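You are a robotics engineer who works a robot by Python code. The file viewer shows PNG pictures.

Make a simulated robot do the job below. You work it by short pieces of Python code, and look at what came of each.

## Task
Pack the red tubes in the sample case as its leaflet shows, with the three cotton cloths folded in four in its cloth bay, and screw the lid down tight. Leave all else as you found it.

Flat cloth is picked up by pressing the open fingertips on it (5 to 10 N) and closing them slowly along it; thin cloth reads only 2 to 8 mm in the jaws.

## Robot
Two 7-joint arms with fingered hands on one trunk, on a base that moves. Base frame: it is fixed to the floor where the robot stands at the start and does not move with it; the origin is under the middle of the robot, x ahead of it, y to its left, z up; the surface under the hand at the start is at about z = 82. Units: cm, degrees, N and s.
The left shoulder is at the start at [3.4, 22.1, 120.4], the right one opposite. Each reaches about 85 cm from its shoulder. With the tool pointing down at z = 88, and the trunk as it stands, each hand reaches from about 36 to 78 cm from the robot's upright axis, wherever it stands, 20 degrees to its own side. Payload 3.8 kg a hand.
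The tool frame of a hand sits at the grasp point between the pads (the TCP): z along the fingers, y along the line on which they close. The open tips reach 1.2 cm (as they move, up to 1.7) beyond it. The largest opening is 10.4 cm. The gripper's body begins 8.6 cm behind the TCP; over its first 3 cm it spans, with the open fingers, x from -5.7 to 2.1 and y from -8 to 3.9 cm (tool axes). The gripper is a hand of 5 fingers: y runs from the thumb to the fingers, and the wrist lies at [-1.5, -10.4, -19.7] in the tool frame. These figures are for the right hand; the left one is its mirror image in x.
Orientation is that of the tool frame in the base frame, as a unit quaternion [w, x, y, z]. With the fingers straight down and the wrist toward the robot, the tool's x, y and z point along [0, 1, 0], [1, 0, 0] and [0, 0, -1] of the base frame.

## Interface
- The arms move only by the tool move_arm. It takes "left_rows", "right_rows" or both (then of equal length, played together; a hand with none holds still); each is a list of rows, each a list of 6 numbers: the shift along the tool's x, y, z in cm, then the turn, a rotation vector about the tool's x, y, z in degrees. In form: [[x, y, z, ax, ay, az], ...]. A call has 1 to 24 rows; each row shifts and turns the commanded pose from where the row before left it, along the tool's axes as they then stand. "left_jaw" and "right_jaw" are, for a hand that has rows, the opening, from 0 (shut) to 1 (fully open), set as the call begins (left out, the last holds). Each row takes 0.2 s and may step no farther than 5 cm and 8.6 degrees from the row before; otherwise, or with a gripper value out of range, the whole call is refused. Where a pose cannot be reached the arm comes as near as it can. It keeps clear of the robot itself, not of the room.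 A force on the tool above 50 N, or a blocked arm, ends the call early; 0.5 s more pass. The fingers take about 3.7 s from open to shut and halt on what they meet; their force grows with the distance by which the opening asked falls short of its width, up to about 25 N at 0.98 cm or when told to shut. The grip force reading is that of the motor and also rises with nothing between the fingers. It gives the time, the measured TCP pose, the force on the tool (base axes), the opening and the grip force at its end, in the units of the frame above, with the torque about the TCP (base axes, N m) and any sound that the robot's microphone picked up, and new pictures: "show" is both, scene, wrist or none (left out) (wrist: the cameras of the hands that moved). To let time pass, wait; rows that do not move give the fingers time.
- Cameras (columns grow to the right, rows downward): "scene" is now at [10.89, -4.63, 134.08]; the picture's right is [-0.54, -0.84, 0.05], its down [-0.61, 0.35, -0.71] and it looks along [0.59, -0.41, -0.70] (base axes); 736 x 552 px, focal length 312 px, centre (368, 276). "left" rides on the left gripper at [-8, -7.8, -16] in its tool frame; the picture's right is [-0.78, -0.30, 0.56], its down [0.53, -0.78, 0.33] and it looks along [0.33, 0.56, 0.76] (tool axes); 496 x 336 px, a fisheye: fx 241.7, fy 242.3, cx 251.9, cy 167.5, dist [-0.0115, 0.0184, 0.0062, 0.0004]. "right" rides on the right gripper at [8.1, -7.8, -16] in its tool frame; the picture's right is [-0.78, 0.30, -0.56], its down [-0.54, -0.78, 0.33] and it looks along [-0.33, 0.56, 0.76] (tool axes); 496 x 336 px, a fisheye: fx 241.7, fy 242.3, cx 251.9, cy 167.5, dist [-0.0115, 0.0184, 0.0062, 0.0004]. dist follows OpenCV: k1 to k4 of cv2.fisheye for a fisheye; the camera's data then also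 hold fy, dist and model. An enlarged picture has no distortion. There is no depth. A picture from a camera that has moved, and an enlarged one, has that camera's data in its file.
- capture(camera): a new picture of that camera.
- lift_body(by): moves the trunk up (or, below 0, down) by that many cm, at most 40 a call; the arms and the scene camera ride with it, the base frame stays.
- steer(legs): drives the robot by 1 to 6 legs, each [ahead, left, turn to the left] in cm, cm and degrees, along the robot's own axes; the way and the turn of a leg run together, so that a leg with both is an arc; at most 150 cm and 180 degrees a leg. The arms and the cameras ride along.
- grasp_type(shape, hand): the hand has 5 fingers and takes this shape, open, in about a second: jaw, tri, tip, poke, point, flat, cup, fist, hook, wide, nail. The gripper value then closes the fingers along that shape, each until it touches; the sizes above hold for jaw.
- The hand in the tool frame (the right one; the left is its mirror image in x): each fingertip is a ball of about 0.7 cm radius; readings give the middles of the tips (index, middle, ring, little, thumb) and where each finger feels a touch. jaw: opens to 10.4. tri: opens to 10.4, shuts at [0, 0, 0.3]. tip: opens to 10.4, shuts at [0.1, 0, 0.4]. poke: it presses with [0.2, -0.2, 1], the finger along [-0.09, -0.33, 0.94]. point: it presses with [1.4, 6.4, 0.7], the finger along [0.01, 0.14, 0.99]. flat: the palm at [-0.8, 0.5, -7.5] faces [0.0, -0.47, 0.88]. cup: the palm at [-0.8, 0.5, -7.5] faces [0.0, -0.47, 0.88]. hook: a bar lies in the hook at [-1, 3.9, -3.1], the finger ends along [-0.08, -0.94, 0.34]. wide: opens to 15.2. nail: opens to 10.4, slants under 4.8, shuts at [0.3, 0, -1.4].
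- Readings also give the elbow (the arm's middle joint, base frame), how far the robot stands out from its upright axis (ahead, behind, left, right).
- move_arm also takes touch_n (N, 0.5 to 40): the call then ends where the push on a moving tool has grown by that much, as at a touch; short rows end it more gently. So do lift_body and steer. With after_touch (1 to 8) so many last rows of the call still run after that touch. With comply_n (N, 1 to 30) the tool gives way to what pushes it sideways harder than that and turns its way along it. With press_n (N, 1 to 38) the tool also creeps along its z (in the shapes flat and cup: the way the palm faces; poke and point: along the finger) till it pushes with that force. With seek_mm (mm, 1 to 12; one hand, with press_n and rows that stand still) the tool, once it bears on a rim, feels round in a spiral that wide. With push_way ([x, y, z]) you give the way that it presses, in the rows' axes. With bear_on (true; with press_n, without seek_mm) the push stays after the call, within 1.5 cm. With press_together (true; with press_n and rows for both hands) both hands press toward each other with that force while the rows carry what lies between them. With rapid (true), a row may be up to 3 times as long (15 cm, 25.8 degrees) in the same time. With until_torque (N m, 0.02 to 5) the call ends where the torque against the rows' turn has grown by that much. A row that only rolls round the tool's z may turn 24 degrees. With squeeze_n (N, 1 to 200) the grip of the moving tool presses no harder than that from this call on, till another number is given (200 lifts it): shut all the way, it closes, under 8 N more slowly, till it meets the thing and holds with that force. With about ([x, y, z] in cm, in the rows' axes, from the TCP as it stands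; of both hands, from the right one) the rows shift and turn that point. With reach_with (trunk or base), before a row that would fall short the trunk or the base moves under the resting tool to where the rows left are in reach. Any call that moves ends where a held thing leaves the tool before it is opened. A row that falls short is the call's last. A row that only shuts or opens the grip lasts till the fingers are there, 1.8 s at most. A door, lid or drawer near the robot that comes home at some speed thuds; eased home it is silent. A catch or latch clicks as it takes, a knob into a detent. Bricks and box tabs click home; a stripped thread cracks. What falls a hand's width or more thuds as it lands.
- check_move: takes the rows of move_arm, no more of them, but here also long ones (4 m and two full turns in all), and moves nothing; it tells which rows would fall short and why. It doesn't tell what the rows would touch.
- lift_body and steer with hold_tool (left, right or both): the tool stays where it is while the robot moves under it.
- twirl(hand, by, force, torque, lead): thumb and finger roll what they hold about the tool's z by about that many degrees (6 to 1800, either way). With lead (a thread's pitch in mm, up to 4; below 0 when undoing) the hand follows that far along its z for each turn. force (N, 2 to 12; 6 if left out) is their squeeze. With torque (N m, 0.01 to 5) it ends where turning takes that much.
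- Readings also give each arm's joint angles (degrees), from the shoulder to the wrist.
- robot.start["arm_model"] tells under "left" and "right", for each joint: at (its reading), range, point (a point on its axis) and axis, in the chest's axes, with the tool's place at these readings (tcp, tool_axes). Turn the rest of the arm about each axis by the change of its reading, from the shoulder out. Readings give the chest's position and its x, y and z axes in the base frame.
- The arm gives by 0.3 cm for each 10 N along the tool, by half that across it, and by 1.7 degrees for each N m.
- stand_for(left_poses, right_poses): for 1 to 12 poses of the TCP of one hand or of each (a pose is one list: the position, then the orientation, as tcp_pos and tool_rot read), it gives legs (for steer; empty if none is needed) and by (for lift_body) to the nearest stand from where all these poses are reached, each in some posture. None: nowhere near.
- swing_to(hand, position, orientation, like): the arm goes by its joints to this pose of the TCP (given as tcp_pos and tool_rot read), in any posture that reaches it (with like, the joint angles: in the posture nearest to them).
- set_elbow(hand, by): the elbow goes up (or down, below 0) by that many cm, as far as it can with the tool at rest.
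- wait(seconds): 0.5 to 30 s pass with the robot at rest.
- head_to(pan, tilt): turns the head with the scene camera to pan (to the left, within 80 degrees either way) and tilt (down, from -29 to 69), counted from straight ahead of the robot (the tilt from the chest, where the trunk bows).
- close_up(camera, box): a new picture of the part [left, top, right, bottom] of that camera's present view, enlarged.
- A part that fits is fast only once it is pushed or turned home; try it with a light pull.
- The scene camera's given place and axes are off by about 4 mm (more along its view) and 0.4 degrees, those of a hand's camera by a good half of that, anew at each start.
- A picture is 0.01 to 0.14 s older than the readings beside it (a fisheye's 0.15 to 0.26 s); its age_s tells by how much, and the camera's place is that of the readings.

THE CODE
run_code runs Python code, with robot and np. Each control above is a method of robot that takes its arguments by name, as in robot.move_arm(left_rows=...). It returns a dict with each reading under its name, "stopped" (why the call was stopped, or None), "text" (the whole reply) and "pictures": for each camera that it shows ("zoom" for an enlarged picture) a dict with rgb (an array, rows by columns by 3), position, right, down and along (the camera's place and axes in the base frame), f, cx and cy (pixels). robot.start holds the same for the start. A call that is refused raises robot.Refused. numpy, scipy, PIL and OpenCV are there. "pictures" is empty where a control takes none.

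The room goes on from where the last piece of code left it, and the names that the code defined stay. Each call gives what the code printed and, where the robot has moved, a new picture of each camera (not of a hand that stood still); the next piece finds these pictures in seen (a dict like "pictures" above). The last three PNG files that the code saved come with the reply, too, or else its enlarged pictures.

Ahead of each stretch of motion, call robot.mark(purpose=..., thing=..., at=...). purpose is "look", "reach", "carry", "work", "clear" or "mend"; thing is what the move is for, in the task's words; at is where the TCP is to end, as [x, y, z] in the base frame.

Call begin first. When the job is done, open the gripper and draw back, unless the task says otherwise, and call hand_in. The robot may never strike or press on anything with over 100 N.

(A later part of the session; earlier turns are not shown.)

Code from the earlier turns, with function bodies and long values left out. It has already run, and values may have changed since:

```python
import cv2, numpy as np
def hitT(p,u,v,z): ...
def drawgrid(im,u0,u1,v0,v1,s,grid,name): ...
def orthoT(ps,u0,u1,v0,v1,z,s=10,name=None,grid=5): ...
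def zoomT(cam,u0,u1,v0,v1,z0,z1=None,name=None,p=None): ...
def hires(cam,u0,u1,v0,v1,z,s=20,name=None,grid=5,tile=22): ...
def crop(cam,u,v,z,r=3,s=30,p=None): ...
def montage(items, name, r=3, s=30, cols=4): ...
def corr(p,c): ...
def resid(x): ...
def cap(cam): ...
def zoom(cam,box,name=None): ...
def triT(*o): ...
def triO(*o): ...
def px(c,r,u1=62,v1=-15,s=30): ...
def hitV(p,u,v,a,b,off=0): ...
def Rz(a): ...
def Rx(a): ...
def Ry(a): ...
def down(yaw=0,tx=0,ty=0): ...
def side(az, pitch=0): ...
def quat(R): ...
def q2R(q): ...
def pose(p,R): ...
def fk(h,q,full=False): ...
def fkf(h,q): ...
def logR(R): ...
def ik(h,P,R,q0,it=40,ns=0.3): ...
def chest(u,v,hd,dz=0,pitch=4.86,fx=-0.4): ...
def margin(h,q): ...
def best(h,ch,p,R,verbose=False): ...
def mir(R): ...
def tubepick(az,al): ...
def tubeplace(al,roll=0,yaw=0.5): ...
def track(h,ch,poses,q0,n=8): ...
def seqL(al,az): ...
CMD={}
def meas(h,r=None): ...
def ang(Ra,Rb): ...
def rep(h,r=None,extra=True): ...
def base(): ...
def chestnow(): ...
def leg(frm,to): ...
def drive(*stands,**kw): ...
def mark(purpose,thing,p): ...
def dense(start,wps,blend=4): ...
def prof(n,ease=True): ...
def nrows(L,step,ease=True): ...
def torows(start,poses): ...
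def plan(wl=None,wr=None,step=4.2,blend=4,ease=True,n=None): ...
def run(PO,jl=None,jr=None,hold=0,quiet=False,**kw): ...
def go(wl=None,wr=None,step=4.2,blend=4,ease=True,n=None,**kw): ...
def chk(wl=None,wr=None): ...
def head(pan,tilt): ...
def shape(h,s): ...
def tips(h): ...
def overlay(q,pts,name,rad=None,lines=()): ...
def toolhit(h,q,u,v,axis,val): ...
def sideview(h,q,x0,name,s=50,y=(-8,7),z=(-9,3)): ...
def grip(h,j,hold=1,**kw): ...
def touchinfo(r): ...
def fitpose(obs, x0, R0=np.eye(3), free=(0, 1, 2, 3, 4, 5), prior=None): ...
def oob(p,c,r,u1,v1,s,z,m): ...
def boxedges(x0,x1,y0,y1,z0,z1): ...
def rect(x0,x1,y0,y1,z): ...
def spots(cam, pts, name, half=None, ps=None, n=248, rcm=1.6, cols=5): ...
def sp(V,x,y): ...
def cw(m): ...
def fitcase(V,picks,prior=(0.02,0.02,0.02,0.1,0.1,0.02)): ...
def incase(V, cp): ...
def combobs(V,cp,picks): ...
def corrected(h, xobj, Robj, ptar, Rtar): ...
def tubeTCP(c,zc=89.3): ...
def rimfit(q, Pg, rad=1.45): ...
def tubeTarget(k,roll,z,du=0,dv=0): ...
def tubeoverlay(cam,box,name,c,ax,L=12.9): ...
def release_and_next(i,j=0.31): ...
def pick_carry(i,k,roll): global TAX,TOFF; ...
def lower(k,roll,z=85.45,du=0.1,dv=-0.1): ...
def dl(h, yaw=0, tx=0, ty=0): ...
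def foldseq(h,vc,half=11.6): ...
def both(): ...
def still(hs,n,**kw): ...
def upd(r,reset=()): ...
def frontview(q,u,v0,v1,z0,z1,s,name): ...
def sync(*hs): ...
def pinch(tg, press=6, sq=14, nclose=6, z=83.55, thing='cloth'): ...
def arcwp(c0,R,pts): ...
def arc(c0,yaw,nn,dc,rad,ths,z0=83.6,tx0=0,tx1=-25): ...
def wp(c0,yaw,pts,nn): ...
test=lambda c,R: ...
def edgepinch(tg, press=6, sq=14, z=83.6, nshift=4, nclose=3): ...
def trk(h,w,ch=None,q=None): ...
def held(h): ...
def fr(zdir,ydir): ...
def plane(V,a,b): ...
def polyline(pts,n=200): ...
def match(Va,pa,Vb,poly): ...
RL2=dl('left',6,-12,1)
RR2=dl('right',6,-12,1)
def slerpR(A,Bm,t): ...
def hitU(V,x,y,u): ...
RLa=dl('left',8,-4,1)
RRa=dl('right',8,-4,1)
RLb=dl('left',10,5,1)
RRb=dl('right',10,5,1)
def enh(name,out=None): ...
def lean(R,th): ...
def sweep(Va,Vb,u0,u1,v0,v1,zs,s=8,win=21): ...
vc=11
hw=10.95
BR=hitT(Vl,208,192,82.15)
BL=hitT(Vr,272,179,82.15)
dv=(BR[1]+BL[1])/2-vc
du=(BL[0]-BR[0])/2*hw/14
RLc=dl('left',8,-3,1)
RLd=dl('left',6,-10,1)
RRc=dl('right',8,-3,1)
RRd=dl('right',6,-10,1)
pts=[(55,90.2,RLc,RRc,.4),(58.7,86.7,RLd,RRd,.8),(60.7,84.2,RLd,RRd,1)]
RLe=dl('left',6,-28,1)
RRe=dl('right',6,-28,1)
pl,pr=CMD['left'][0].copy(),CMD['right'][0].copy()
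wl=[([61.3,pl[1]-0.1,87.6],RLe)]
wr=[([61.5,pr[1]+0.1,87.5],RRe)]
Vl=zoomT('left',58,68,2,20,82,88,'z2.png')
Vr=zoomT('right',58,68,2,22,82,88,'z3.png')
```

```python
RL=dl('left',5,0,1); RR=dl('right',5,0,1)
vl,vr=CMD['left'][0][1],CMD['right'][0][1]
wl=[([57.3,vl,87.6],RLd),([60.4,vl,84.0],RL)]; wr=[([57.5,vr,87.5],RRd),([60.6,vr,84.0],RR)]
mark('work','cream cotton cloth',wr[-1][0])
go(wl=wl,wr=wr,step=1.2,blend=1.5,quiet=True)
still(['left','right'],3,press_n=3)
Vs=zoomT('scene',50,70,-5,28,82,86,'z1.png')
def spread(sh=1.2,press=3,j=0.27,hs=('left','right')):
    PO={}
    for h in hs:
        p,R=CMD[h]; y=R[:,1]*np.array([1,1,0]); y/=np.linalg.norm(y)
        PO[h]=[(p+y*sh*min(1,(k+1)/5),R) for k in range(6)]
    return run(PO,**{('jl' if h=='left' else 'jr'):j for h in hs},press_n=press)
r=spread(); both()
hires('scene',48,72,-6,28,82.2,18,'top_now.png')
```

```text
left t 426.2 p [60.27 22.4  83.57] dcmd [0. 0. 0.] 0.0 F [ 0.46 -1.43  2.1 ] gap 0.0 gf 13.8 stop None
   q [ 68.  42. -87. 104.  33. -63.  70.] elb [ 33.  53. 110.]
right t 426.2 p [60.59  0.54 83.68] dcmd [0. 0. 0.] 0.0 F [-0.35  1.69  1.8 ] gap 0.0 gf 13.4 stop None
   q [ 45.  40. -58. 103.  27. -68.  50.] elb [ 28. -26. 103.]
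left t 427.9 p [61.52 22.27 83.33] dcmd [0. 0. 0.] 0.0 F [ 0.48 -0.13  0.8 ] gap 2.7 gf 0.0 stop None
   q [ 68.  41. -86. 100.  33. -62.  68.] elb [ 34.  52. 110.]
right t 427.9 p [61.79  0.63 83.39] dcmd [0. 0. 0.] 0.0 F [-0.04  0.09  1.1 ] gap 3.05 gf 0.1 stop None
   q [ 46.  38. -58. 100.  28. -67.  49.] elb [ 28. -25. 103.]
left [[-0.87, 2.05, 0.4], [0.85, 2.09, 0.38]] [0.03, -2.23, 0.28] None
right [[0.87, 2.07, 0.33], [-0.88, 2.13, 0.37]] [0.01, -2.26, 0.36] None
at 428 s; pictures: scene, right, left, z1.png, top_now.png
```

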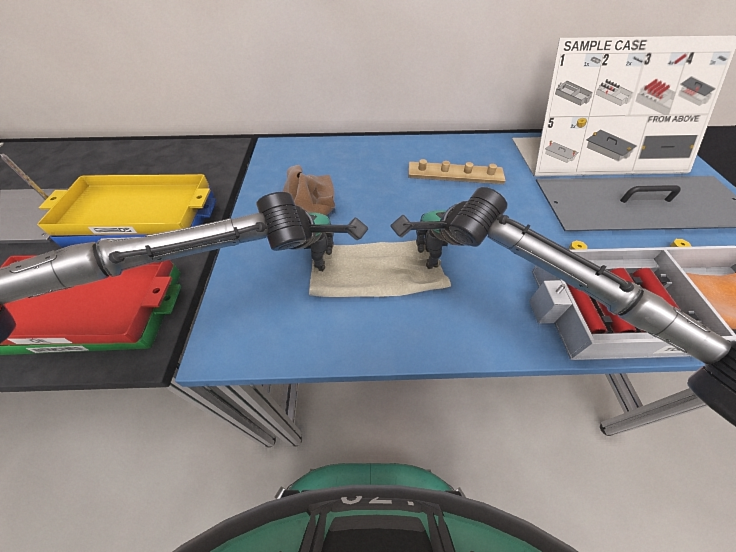

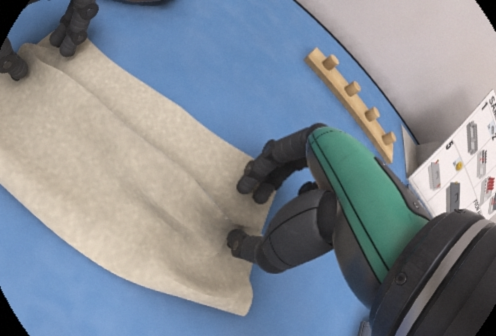

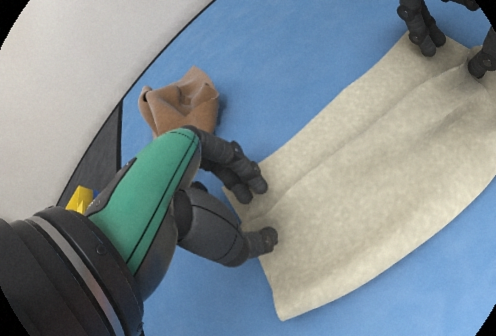

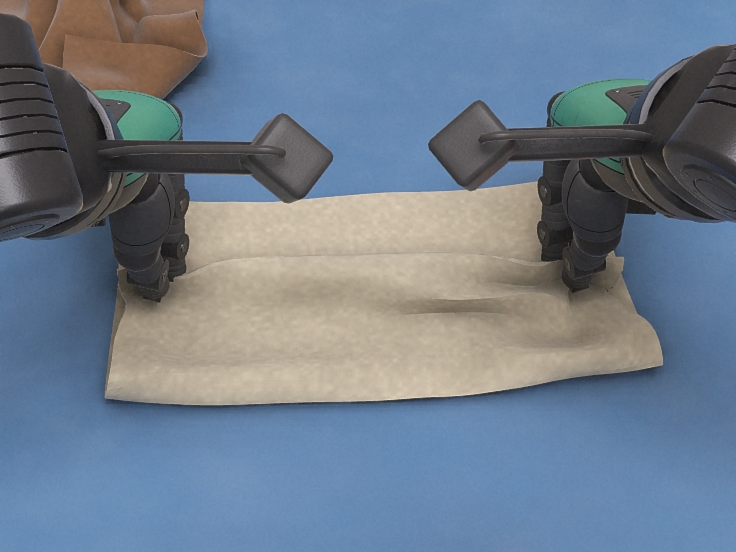

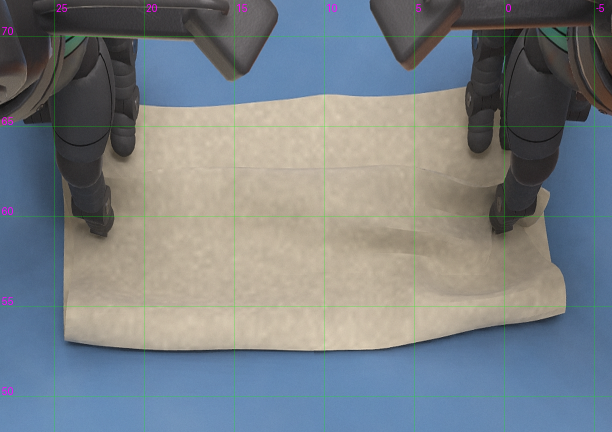

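```python
sync('left','right')
mark('clear','cream cotton cloth',[60,-3,92])
go(wl=[(CMD['left'][0]+[0,0.5,4],RL),([66,27,92],dl('left',55,0,0))],wr=[(CMD['right'][0]+[0,-0.5,4],RR),([64,-4,92],dl('right',55,0,0))],step=3,hold=1)
Vs=zoomT('scene',51,69,-5,27,82,85,'z1.png'); Vl=zoomT('left',54,68,16,26,82,85,'z2.png'); Vr=zoomT('right',54,68,-4,6,82,85,'z3.png')
```

```text
left t 431.1 p [65.96 27.07 92.  ] dcmd [-0.04  0.07  0.  ] 0.29 F [ 0.65 -0.28 -0.1 ] gap 2.7 gf 0.2 stop None
   q [ 78.  47. -80.  84.  92. -51. -22.] elb [ 34.  54. 114.]
right t 431.1 p [64.01 -3.95 91.99] dcmd [ 0.01  0.05 -0.01] 0.18 F [0.02 0.22 0.1 ] gap 3.0 gf 0.0 stop None
   q [ 57.  44. -51.  87.  79. -65. -27.] elb [ 30. -28. 108.]
at 431 s; pictures: scene, right, left, z1.png, z2.png, z3.png
```

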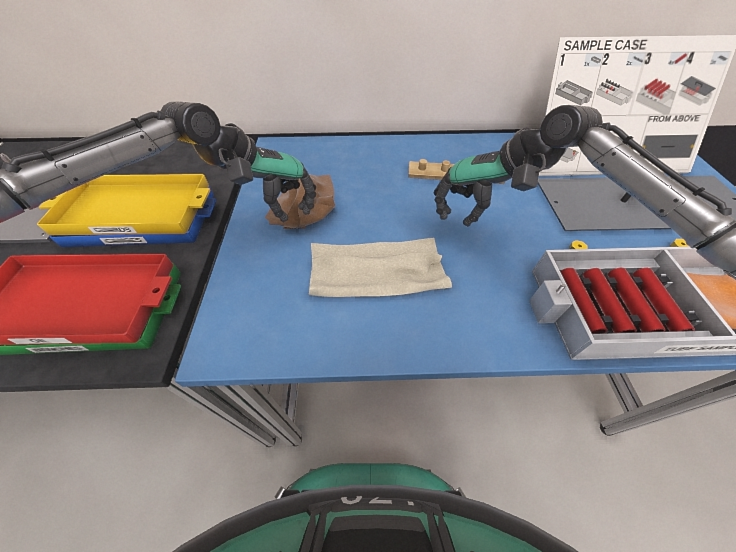

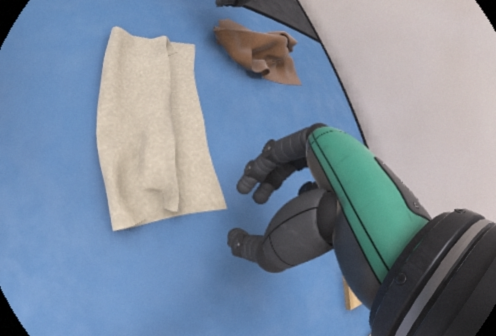

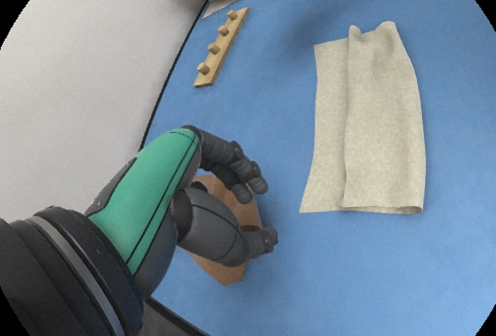

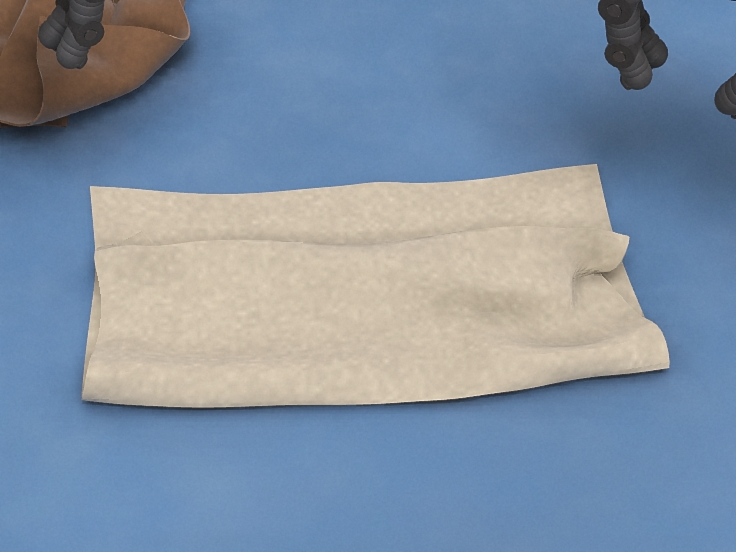

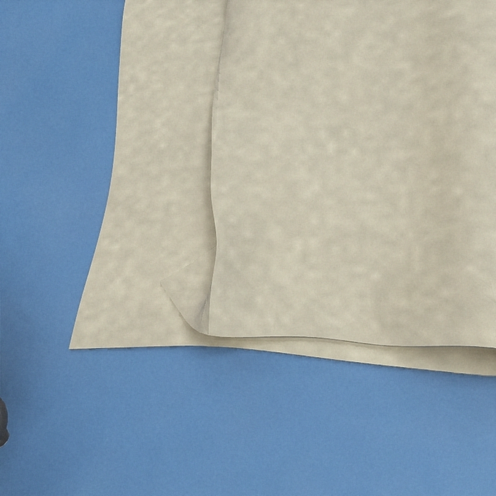

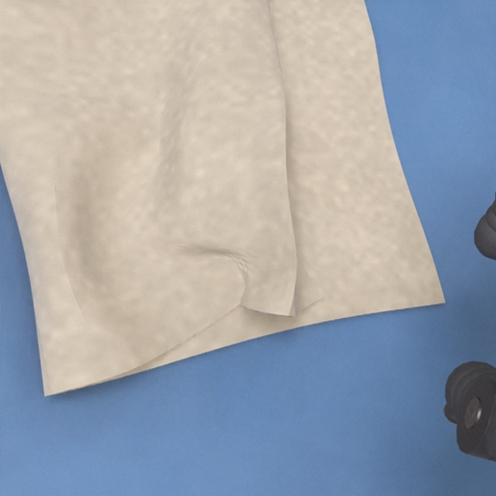

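```python
Vl=zoomT('left',59,68,17,26,82,84,'z2.png'); Vr=zoomT('right',59,68,-4,5,82,84,'z3.png'); Vl3=zoomT('left',58,68,2,20,82,84,'z1.png')
for n in ('z1.png','z2.png','z3.png'): enh(n)
```

```text
at 431 s; pictures: z1.png, z2.png, z3.png
```

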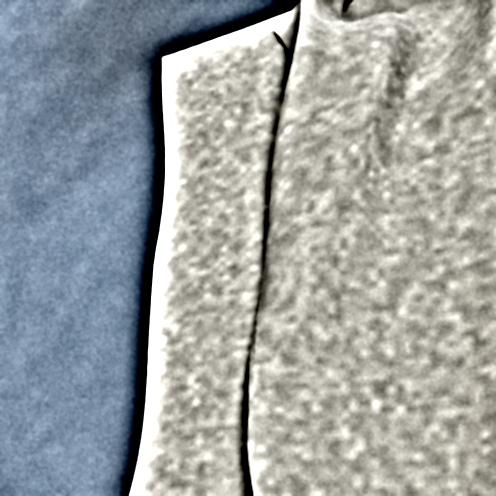

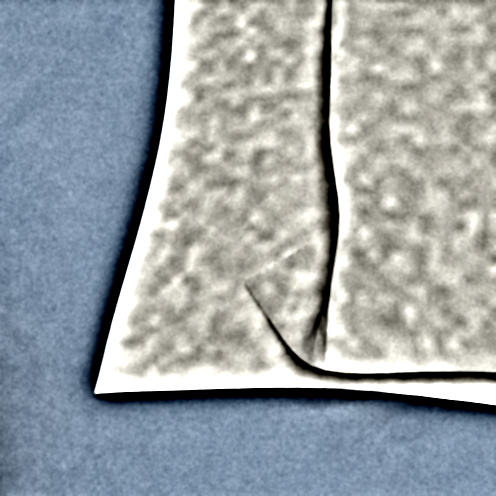

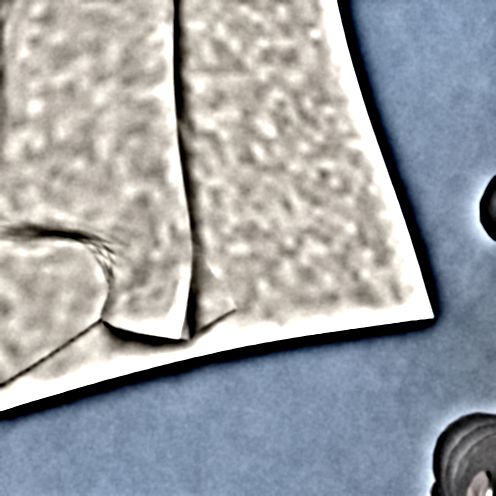

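```python
RL=dl('left',8,0,1); RR=dl('right',12,0,1)
wl=[([55,23,89],RL),([53.4,21.3,85.3],RL)]; wr=[([56,-1,89],RR),([54.6,0.2,85.5],RR)]
chk(wl,wr); trk('left',wl); trk('right',wr)
mark('mend','cream cotton cloth',[54.6,0.2,83.3])
go(wl=wl,wr=wr,step=3,jl=0.345,jr=0.345,quiet=True)
pinch({'left':(53.4,21.3,RL),'right':(54.6,0.2,RR)},nclose=7)
print(held('left'),held('right'))
Vl=zoomT('left',50,60,-4,8,82,86,'z2.png'); Vr=zoomT('right',50,60,14,26,82,86,'z3.png')
```

```text
every row is in reach
left fingertips at the last pose, as now bent (base frame): [[58.9, -1.8, 84.9], [59.7, -0.4, 84.9], [58.2, 2.6, 90.8], [58.6, 3.6, 91.4], [55.6, 1.1, 85.0]]
right fingertips at the last pose, as now bent (base frame): [[53.0, -19.5, 85.1], [52.8, -21.3, 85.1], [49.7, -22.5, 91.0], [49.4, -23.6, 91.5], [48.6, -19.7, 85.2]]
left [55 23 89] margin 23.9 err 0.0 elbow z 110.4 [ 65.  50. -78. 120.  34. -72.  67.]
left [53.4 21.3 85.3] margin 24.0 err 0.0 elbow z 107.5 [ 57.  47. -78. 119.  27. -72.  69.]
right [56 -1 89] margin 26.2 err 0.0 elbow z 106.4 [ 46.  51. -56. 118.  37. -69.  46.]
right [54.6  0.2 85.5] margin 26.1 err 0.0 elbow z 105.5 [ 44.  51. -61. 118.  31. -66.  51.]
left t 436.0 p [53.45 21.24 83.17] dcmd [0. 0. 0.] 0.0 F [0.78 0.2  4.8 ] gap 3.5 gf 0.0 stop None
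   q [ 66.  47. -89. 117.  26. -67.  76.] elb [ 32.  55. 109.]
right t 436.0 p [54.62  0.31 83.17] dcmd [0. 0. 0.] 0.0 F [ 0.61 -0.72  5.1 ] gap 3.7 gf 0.0 stop None
   q [ 39.  49. -58. 116.  27. -64.  49.] elb [ 24. -29. 104.]
left t 439.9 p [53.3  21.17 83.24] dcmd [0. 0. 0.] 0.0 F [ 0.13 -2.21  6.2 ] gap 0.0 gf 14.0 stop None
   q [ 65.  47. -89. 117.  26. -67.  76.] elb [ 32.  55. 109.]
right t 439.9 p [54.51  0.42 83.21] dcmd [0. 0. 0.] 0.0 F [-1.    1.97  6.  ] gap 0.0 gf 14.1 stop None
   q [ 39.  49. -58. 116.  28. -64.  49.] elb [ 24. -29. 104.]
left [[-0.9, 0.42, 0.52], [0.93, 0.39, 0.28]] [-0.03, -0.98, 0.34]
right [[0.89, 0.23, 0.38], [-0.86, 0.2, 0.28]] [0.1, -1.03, 0.28]
1.39 1.25
at 440 s; pictures: scene, right, left, z2.png, z3.png
```

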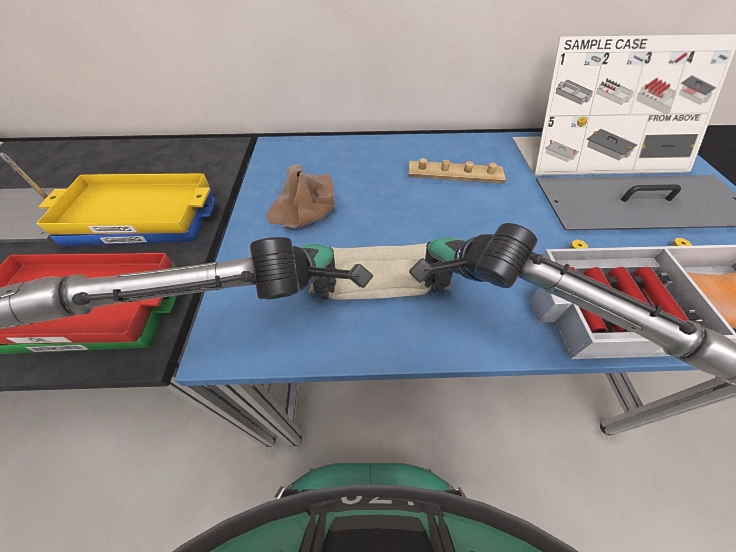

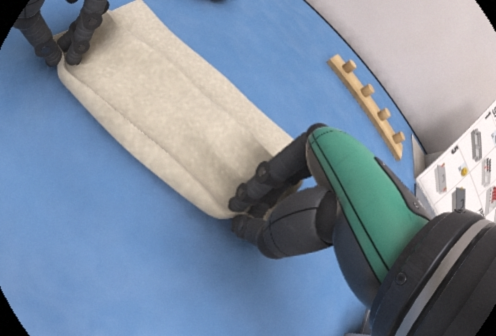

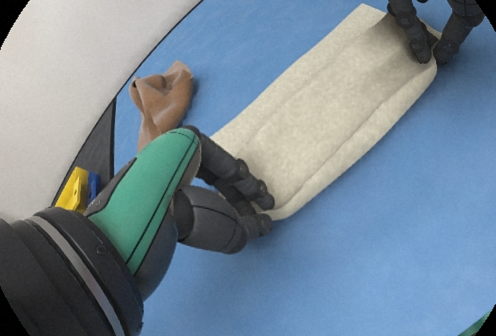

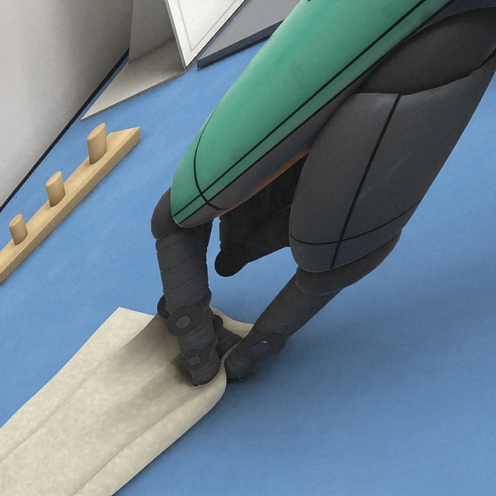

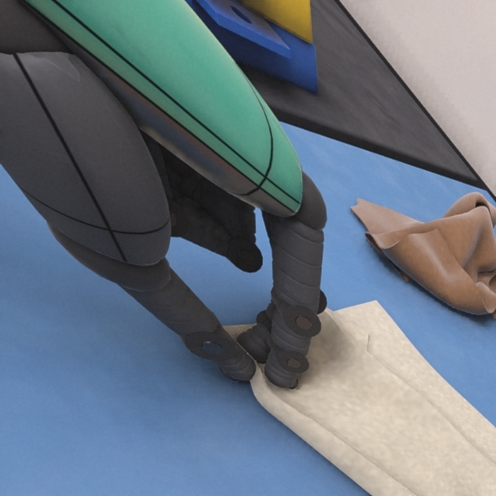

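```python
sync('left','right'); pl,pr=CMD['left'][0].copy(),CMD['right'][0].copy()
vc=7.5; hw=np.linalg.norm((pl-pr)[:2])/2-0.1; print(hw)
RL0=dl('left',10,0,1); RR0=dl('right',10,0,1)
mark('mend','cream cotton cloth',[71,vc-hw,100])
go(wl=[(pl+[2,0,5],RL),([71,vc+hw,100],RL0)],wr=[(pr+[2,0,5],RR),([71,vc-hw,100],RR0)],step=2.5,hold=3)
print(held('left'),held('right'))
Vs=zoomT('scene',66,76,-9,24,82,101,'z1.png'); Vl=zoomT('left',66,76,-9,5,83,100,'z2.png'); Vr=zoomT('right',66,76,10,24,83,100,'z3.png')
```

```text
10.289664335290146
left t 443.3 p [71.18 17.88 99.59] dcmd [ 0.18  0.09 -0.41] 0.39 F [ 0.39 -1.24  0.4 ] gap 0.0 gf 13.8 stop None
   q [ 85.  27. -77.  80.  54. -69.  47.] elb [ 39.  46. 116.]
right t 443.3 p [71.12 -2.86 99.67] dcmd [ 0.12 -0.07 -0.33] 0.48 F [-0.65  0.82  0.3 ] gap 0.0 gf 14.0 stop None
   q [ 67.  32. -49.  84.  47. -76.  26.] elb [ 34. -23. 110.]
1.23 1.09
at 444 s; pictures: scene, right, left, z1.png, z2.png, z3.png
```

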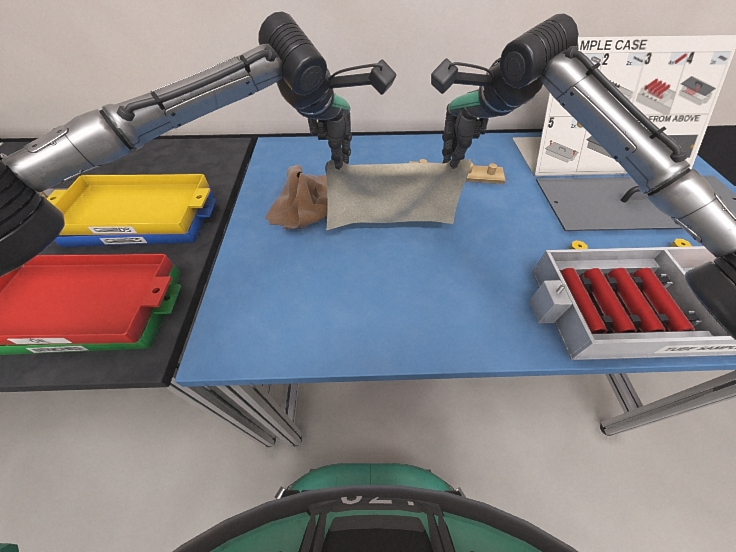

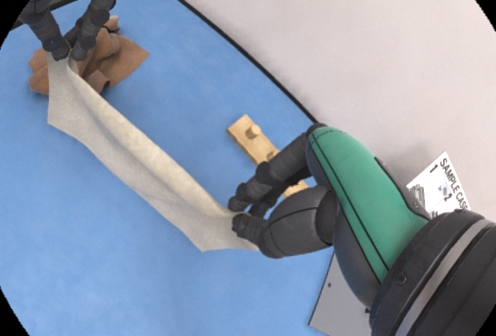

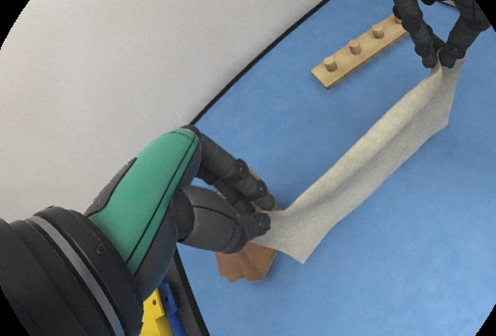

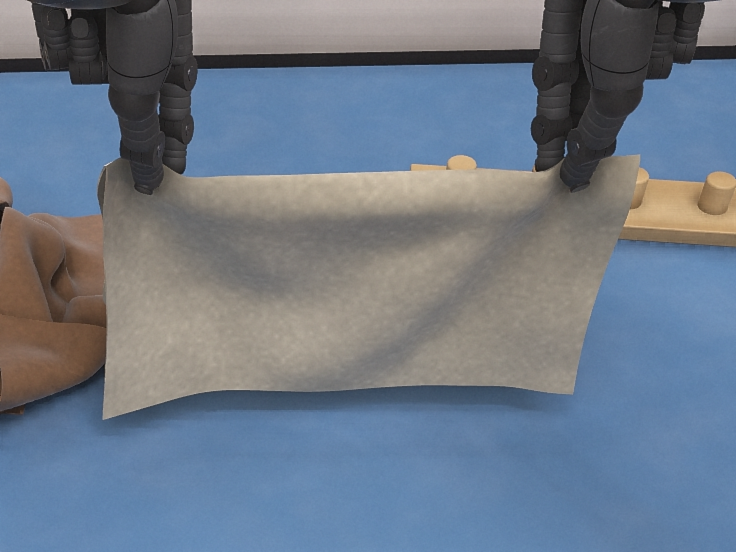

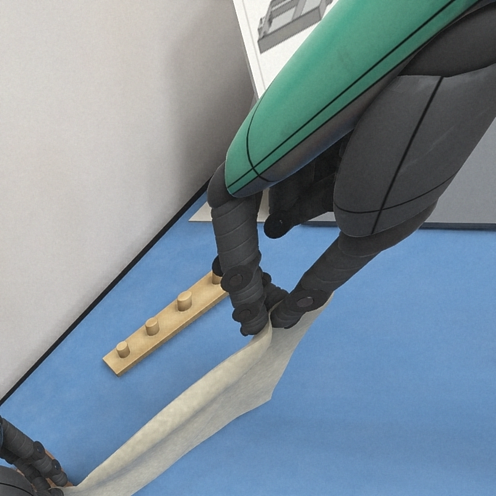

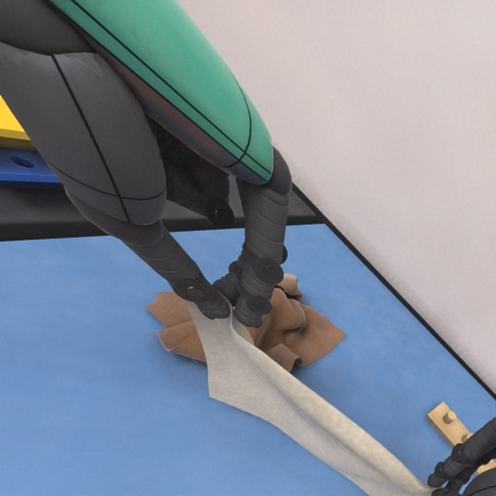

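```python
a,b=triT((Vs,574,394),(Vl,271,399)),triT((Vs,104,419),(Vr,210,396)); print(a,b)
zb=(a[0][2]+b[0][2])/2; hang=99.63-zb; zt=82.1+hang+0.35; print('hang',hang,'touch',zt)
RLm=dl('left',10,-8,1); RRm=dl('right',10,-8,1); RLn=dl('left',10,-20,1); RRn=dl('right',10,-20,1)
pts=[(69,zt,RLm,RRm),(62,zt-2.8,RLn,RRn),(52.5,84.4,RLn,RRn)]
wl=[([u,vc+hw,z],a) for u,z,a,b in pts]; wr=[([u,vc-hw,z],b) for u,z,a,b in pts]
chk(wl,wr); trk('left',wl); trk('right',wr)
mark('work','cream cotton cloth',wr[-1][0])
go(wl=wl,wr=wr,step=1.8,hold=1)
Vs=zoomT('scene',50,70,-9,24,82,85,'z1.png'); Vl=zoomT('left',54,68,-8,8,82,84,'z2.png'); Vr=zoomT('right',54,68,8,23,82,84,'z3.png')
```

```text
(array([69.69, -6.05, 84.68]), array([0.09, 0.09])) (array([68.98, 21.77, 84.11]), array([0.14, 0.14]))
hang 15.23590921805041 touch 97.6859092180504
every row is in reach
left fingertips at the last pose, as now bent (base frame): [[55.4, -3.9, 83.8], [56.4, -2.3, 83.9], [54.6, 0.7, 90.1], [55.1, 1.8, 90.4], [55.0, -2.5, 83.5]]
right fingertips at the last pose, as now bent (base frame): [[48.2, -21.3, 83.8], [47.8, -23.2, 83.9], [44.6, -24.2, 90.2], [44.1, -25.3, 90.6], [47.0, -22.0, 83.5]]
left [69.  17.8 97.7] margin 46.3 err 0.0 elbow z 113.8 [ 79.  33. -77.  94.  41. -66.  56.]
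left [62.  17.8 94.9] margin 28.0 err 0.0 elbow z 109.3 [ 65.  42. -76. 116.  15. -67.  72.]
left [52.5 17.8 84.4] margin 20.9 err 0.0 elbow z 102.6 [ 42.  45. -77. 123. -10. -68.  79.]
right [69.  -2.8 97.7] margin 40.3 err 0.0 elbow z 109.1 [ 62.  42. -54.  97.  43. -65.  36.]
right [62.  -2.8 94.9] margin 24.6 err 0.0 elbow z 107.8 [ 46.  56. -54. 119.  22. -55.  55.]
right [52.5 -2.8 84.4] margin 16.8 err 0.0 elbow z 105.9 [ 24.  62. -56. 127.  -5. -49.  71.]
left t 447.8 p [52.58 17.92 84.06] dcmd [ 0.08  0.13 -0.34] 0.47 F [ 0.63 -1.58  0.6 ] gap 0.0 gf 13.5 stop None
   q [ 57.  45. -93. 123.  -7. -70.  89.] elb [ 30.  54. 106.]
right t 447.8 p [52.59 -2.89 84.1 ] dcmd [ 0.09 -0.1  -0.3 ] 0.71 F [-0.5   0.98  1.2 ] gap 0.0 gf 14.1 stop None
   q [ 19.  60. -51. 127.  -4. -50.  67.] elb [ 16. -33. 105.]
at 448 s; pictures: scene, right, left, z1.png, z2.png, z3.png
```

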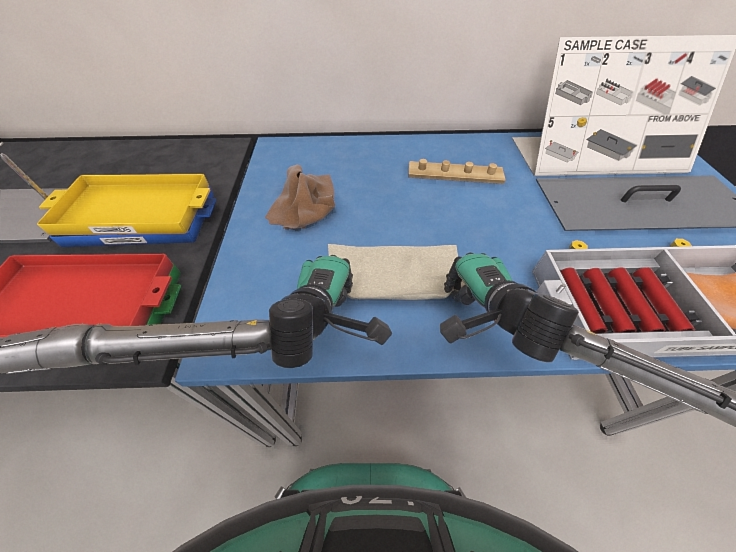

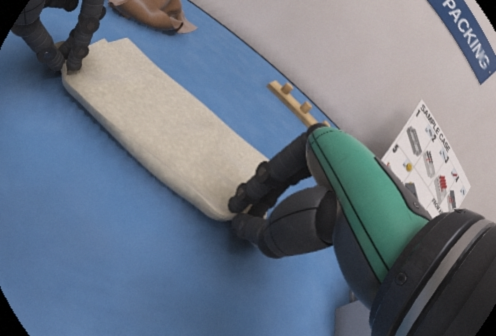

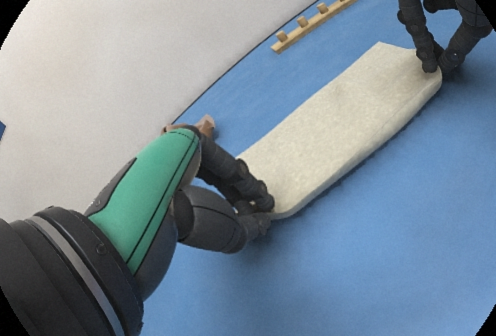

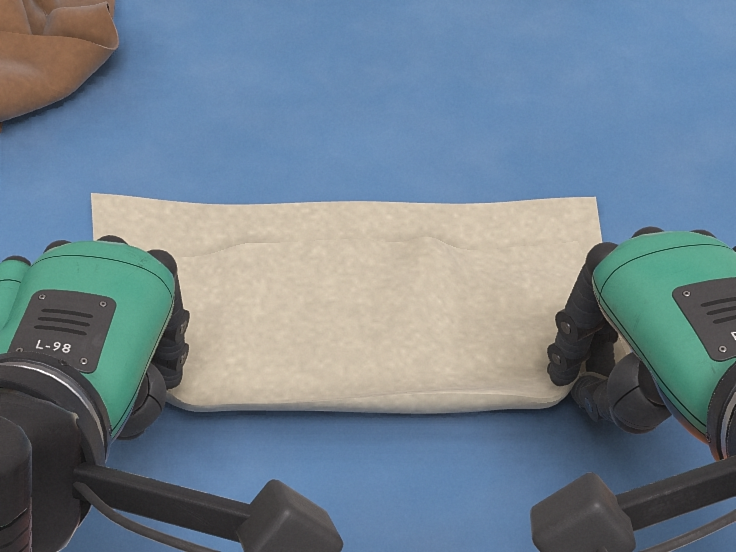

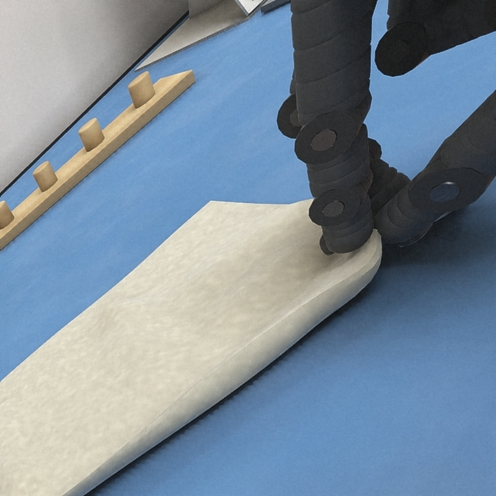

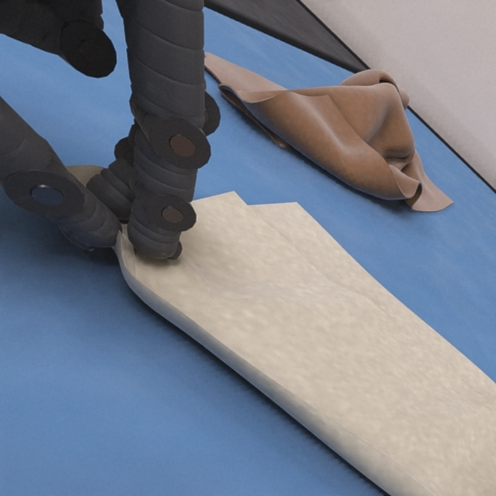

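```python
pl,pr=CMD['left'][0].copy(),CMD['right'][0].copy()
go(wl=[([pl[0],pl[1]-0.1,83.75],RL0)],wr=[([pr[0],pr[1]+0.1,83.75],RR0)],step=1.0,quiet=True)
still(['left','right'],4,press_n=5)
r=spread(sh=0.5,press=5); both()
hires('scene',47,71,-9,25,82.2,18,'top_now.png')
```

```text
left t 451.8 p [52.62 17.74 83.31] dcmd [0. 0. 0.] 0.0 F [-0.11 -0.8   4.7 ] gap 0.0 gf 14.0 stop None
   q [ 64.  41. -88. 116.  26. -70.  76.] elb [ 33.  52. 108.]
right t 451.8 p [52.58 -2.76 83.27] dcmd [0. 0. 0.] 0.0 F [-0.46  0.35  4.2 ] gap 0.0 gf 14.5 stop None
   q [ 33.  54. -53. 120.  27. -64.  50.] elb [ 21. -31. 104.]
left t 453.5 p [53.15 17.68 83.19] dcmd [0. 0. 0.] 0.0 F [1.04 0.63 5.9 ] gap 2.88 gf 0.0 stop None
   q [ 64.  41. -88. 115.  26. -70.  75.] elb [ 33.  52. 108.]
right t 453.5 p [53.11 -2.66 83.26] dcmd [0. 0. 0.] 0.0 F [ 0.26 -0.11  6.3 ] gap 2.67 gf 0.0 stop None
   q [ 33.  53. -53. 119.  27. -64.  49.] elb [ 21. -31. 104.]
left [[-0.91, 2.2, 0.38], [0.8, 2.18, 0.51]] [0.02, -2.17, 0.3] None
right [[0.9, 2.08, 0.35], [-0.83, 2.26, 0.39]] [0.0, -2.17, 0.28] None
at 454 s; pictures: scene, right, left, top_now.png
```

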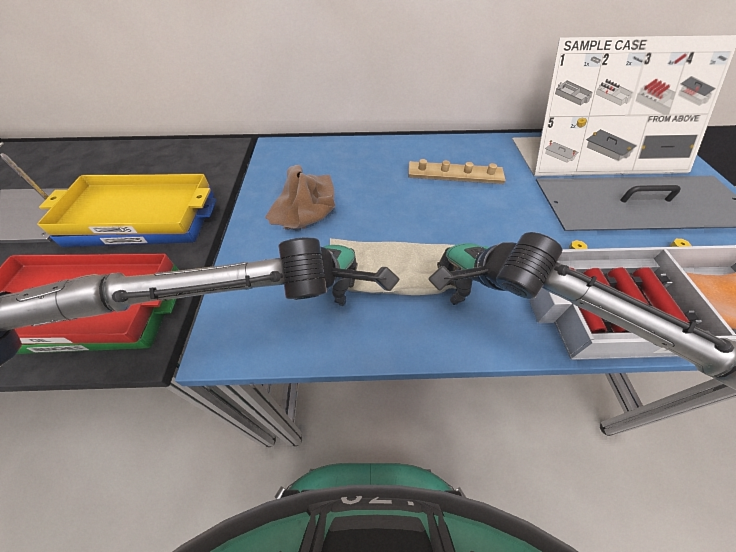

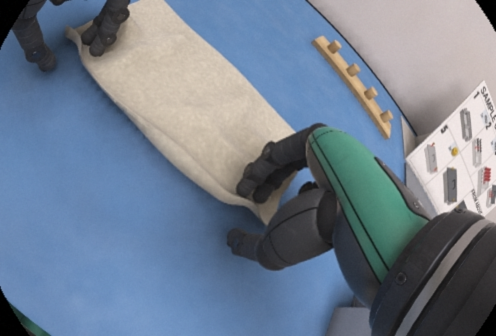

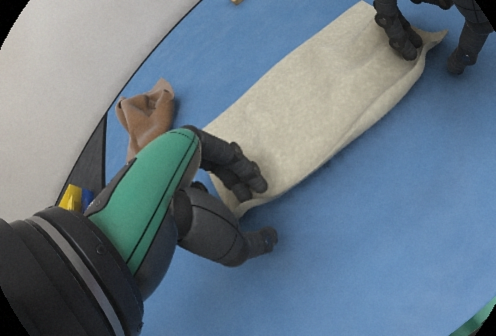

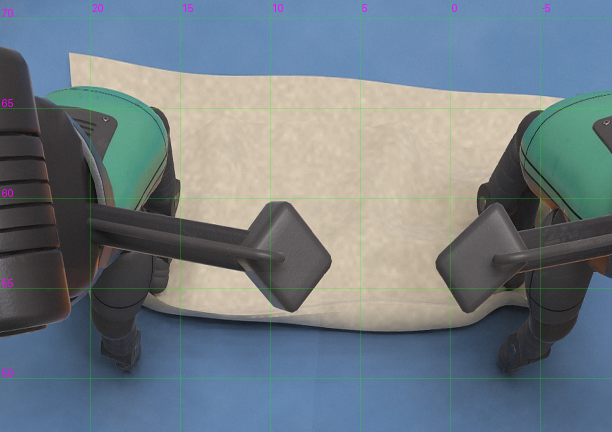

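```python
sync('left','right')
mark('clear','cream cotton cloth',[55,-6,92])
go(wl=[(CMD['left'][0]+[0,0.3,4],RL0),([65,19,92],dl('left',70,0,0))],wr=[(CMD['right'][0]+[0,-0.3,4],RR0),([55,-7,92],dl('right',70,0,0))],step=3,hold=1)
hires('scene',47,71,-9,25,82.2,22,'top_now.png'); enh('top_now.png','z1.png')
Vl=zoomT('left',58,70,0,22,82,83,'z2.png'); enh('z2.png')
```

```text
left t 457.3 p [65.03 19.03 91.77] dcmd [ 0.03  0.03 -0.23] 0.51 F [ 0.61 -0.19  0.1 ] gap 2.73 gf 0.0 stop None
   q [ 78.  35. -79.  78.  96. -56. -34.] elb [ 37.  50. 113.]
right t 457.3 p [55.01 -7.01 91.73] dcmd [ 0.01 -0.01 -0.27] 0.51 F [-0.07  0.19  0.3 ] gap 2.55 gf 0.0 stop None
   q [ 48.  58. -46. 102.  92. -68. -41.] elb [ 24. -33. 109.]
at 457 s; pictures: scene, right, left, top_now.png, z1.png, z2.png
```

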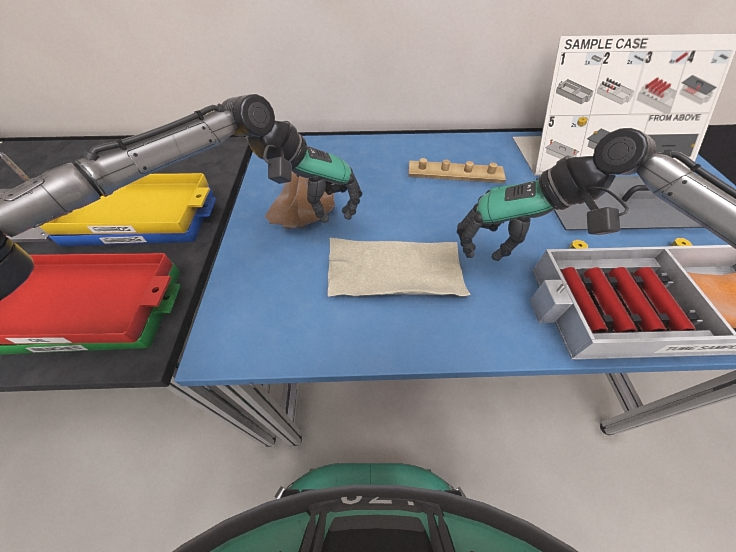

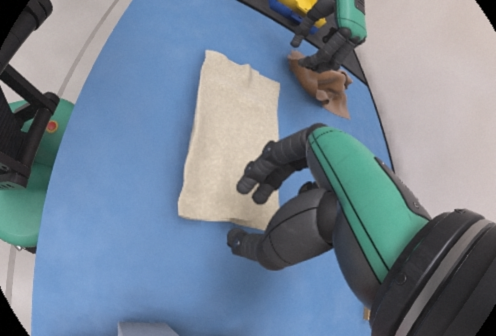

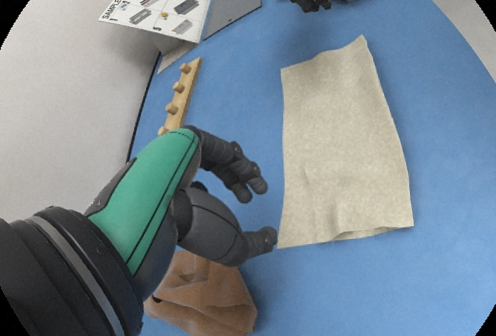

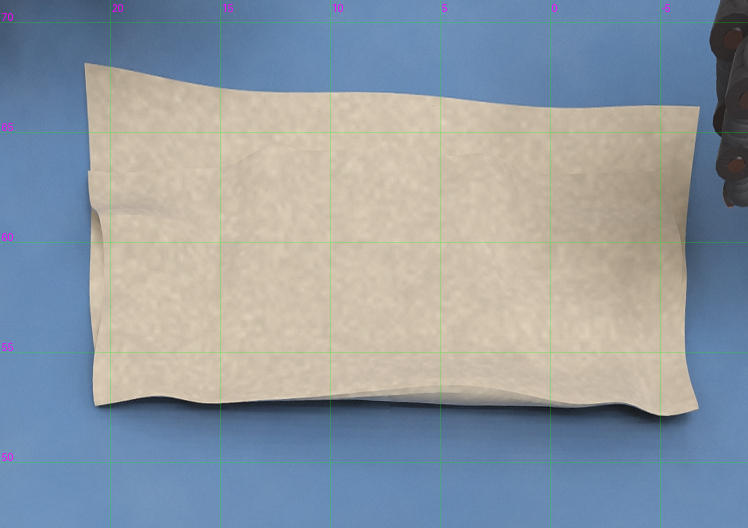

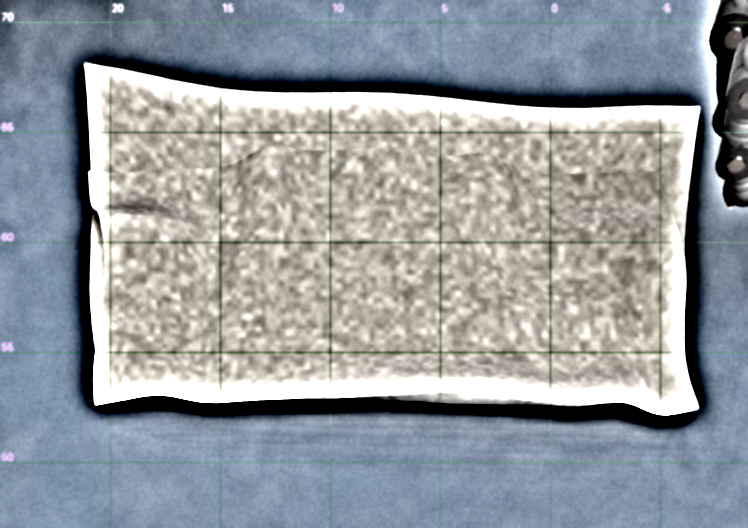

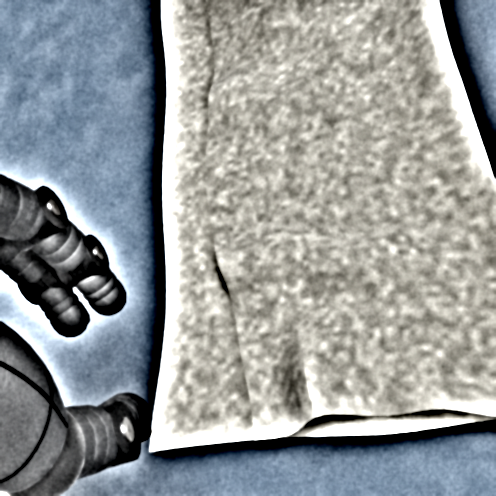

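```python
RLf=dl('left',85,0,1); RRf=dl('right',85,0,1)
wl=[([61,15,86],RLf),([60.9,14.7,83.85],RLf)]; wr=[([60.8,-0.5,86],RRf),([60.8,0,83.85],RRf)]
chk(wl,wr)
mark('work','cream cotton cloth',[62.3,0,83.3])
go(wl=wl,wr=wr,step=2.5,jl=0.27,jr=0.27,quiet=True)
still(['left','right'],3,press_n=3.5)
pl,pr=CMD['left'][0].copy(),CMD['right'][0].copy()
run({'left':[(pl+np.array([2.5,0,0])*k/5,RLf) for k in (1,2,3,4,5)],'right':[(pr+np.array([1.4,0,0])*k/5,RRf) for k in (1,2,3,4,5)]},press_n=3.5)
sync('left','right')
go(wl=[(CMD['left'][0]+[0,0,2],RLf),([65.5,9.5,86.5],RLf)],wr=[(CMD['right'][0]+[0,0,2],RRf),([55.5,2,88],dl('right',88,0,1))],step=2,hold=2)
Vl=zoomT('left',59,69,0,22,82,83,'z2.png'); enh('z2.png'); hires('scene',47,71,-9,25,82.2,22,'top_now.png')
```

```text
every row is in reach
left fingertips at the last pose, as now bent (base frame): [[60.5, -10.7, 83.2], [62.1, -11.2, 83.2], [64.7, -9.0, 89.1], [65.8, -9.2, 89.7], [62.6, -6.8, 83.3]]
right fingertips at the last pose, as now bent (base frame): [[56.5, -20.3, 83.1], [58.0, -21.1, 83.1], [58.4, -24.4, 89.0], [59.4, -25.0, 89.6], [55.4, -24.6, 83.2]]
left t 460.3 p [60.81 14.75 83.3 ] dcmd [0. 0. 0.] 0.0 F [ 0.84 -0.74  1.7 ] gap 2.73 gf 0.0 stop None
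   q [ 70.  28. -81.  72.  99. -55. -51.] elb [ 37.  46. 109.]
right t 460.3 p [60.73 -0.03 83.22] dcmd [0. 0. 0.] 0.0 F [-0.58  0.09  2.2 ] gap 2.55 gf 0.0 stop None
   q [ 55.  34. -55.  72.  90. -71. -63.] elb [ 32. -23. 105.]
left t 461.8 p [63.31 14.72 83.21] dcmd [0. 0. 0.] 0.0 F [-0.58 -0.45  3.2 ] gap 3.05 gf 6.3 stop None
   q [ 70.  23. -79.  63. 101. -57. -56.] elb [ 38.  44. 109.]
right t 461.8 p [62.1  -0.1  83.11] dcmd [0. 0. 0.] 0.0 F [-0.39  0.17  2.1 ] gap 2.7 gf 4.9 stop None
   q [ 57.  32. -55.  67.  90. -72. -66.] elb [ 32. -22. 106.]
TEXT: ["left joints allow a turn about the tool's z of: [30.0, -170.0]", "right joints allow a turn about the tool's z of: [230.0, -60.0]", 'stopped in row 3 (right hand): the held thing left the tool; the commanded pose is now the measured one']
left t 462.9 p [63.55 14.15 85.06] dcmd [0. 0. 0.] 0.0 F [ 0.65 -0.28  0.5 ] gap 2.73 gf 0.0 stop stopped in row 3 (right hand): the held thing left the tool; the commanded pose is now the measured one
   q [ 72.  23. -78.  63. 100. -59. -54.] elb [ 38.  44. 110.]
right t 462.9 p [61.22  0.22 85.29] dcmd [0. 0. 0.] 0.0 F [-0.35  0.07  0.2 ] gap 2.9 gf 0.0 stop stopped in row 3 (right hand): the held thing left the tool; the commanded pose is now the measured one
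   q [ 57.  34. -54.  74.  90. -73. -62.] elb [ 32. -23. 106.]
at 463 s; pictures: scene, right, left, z2.png, top_now.png
```

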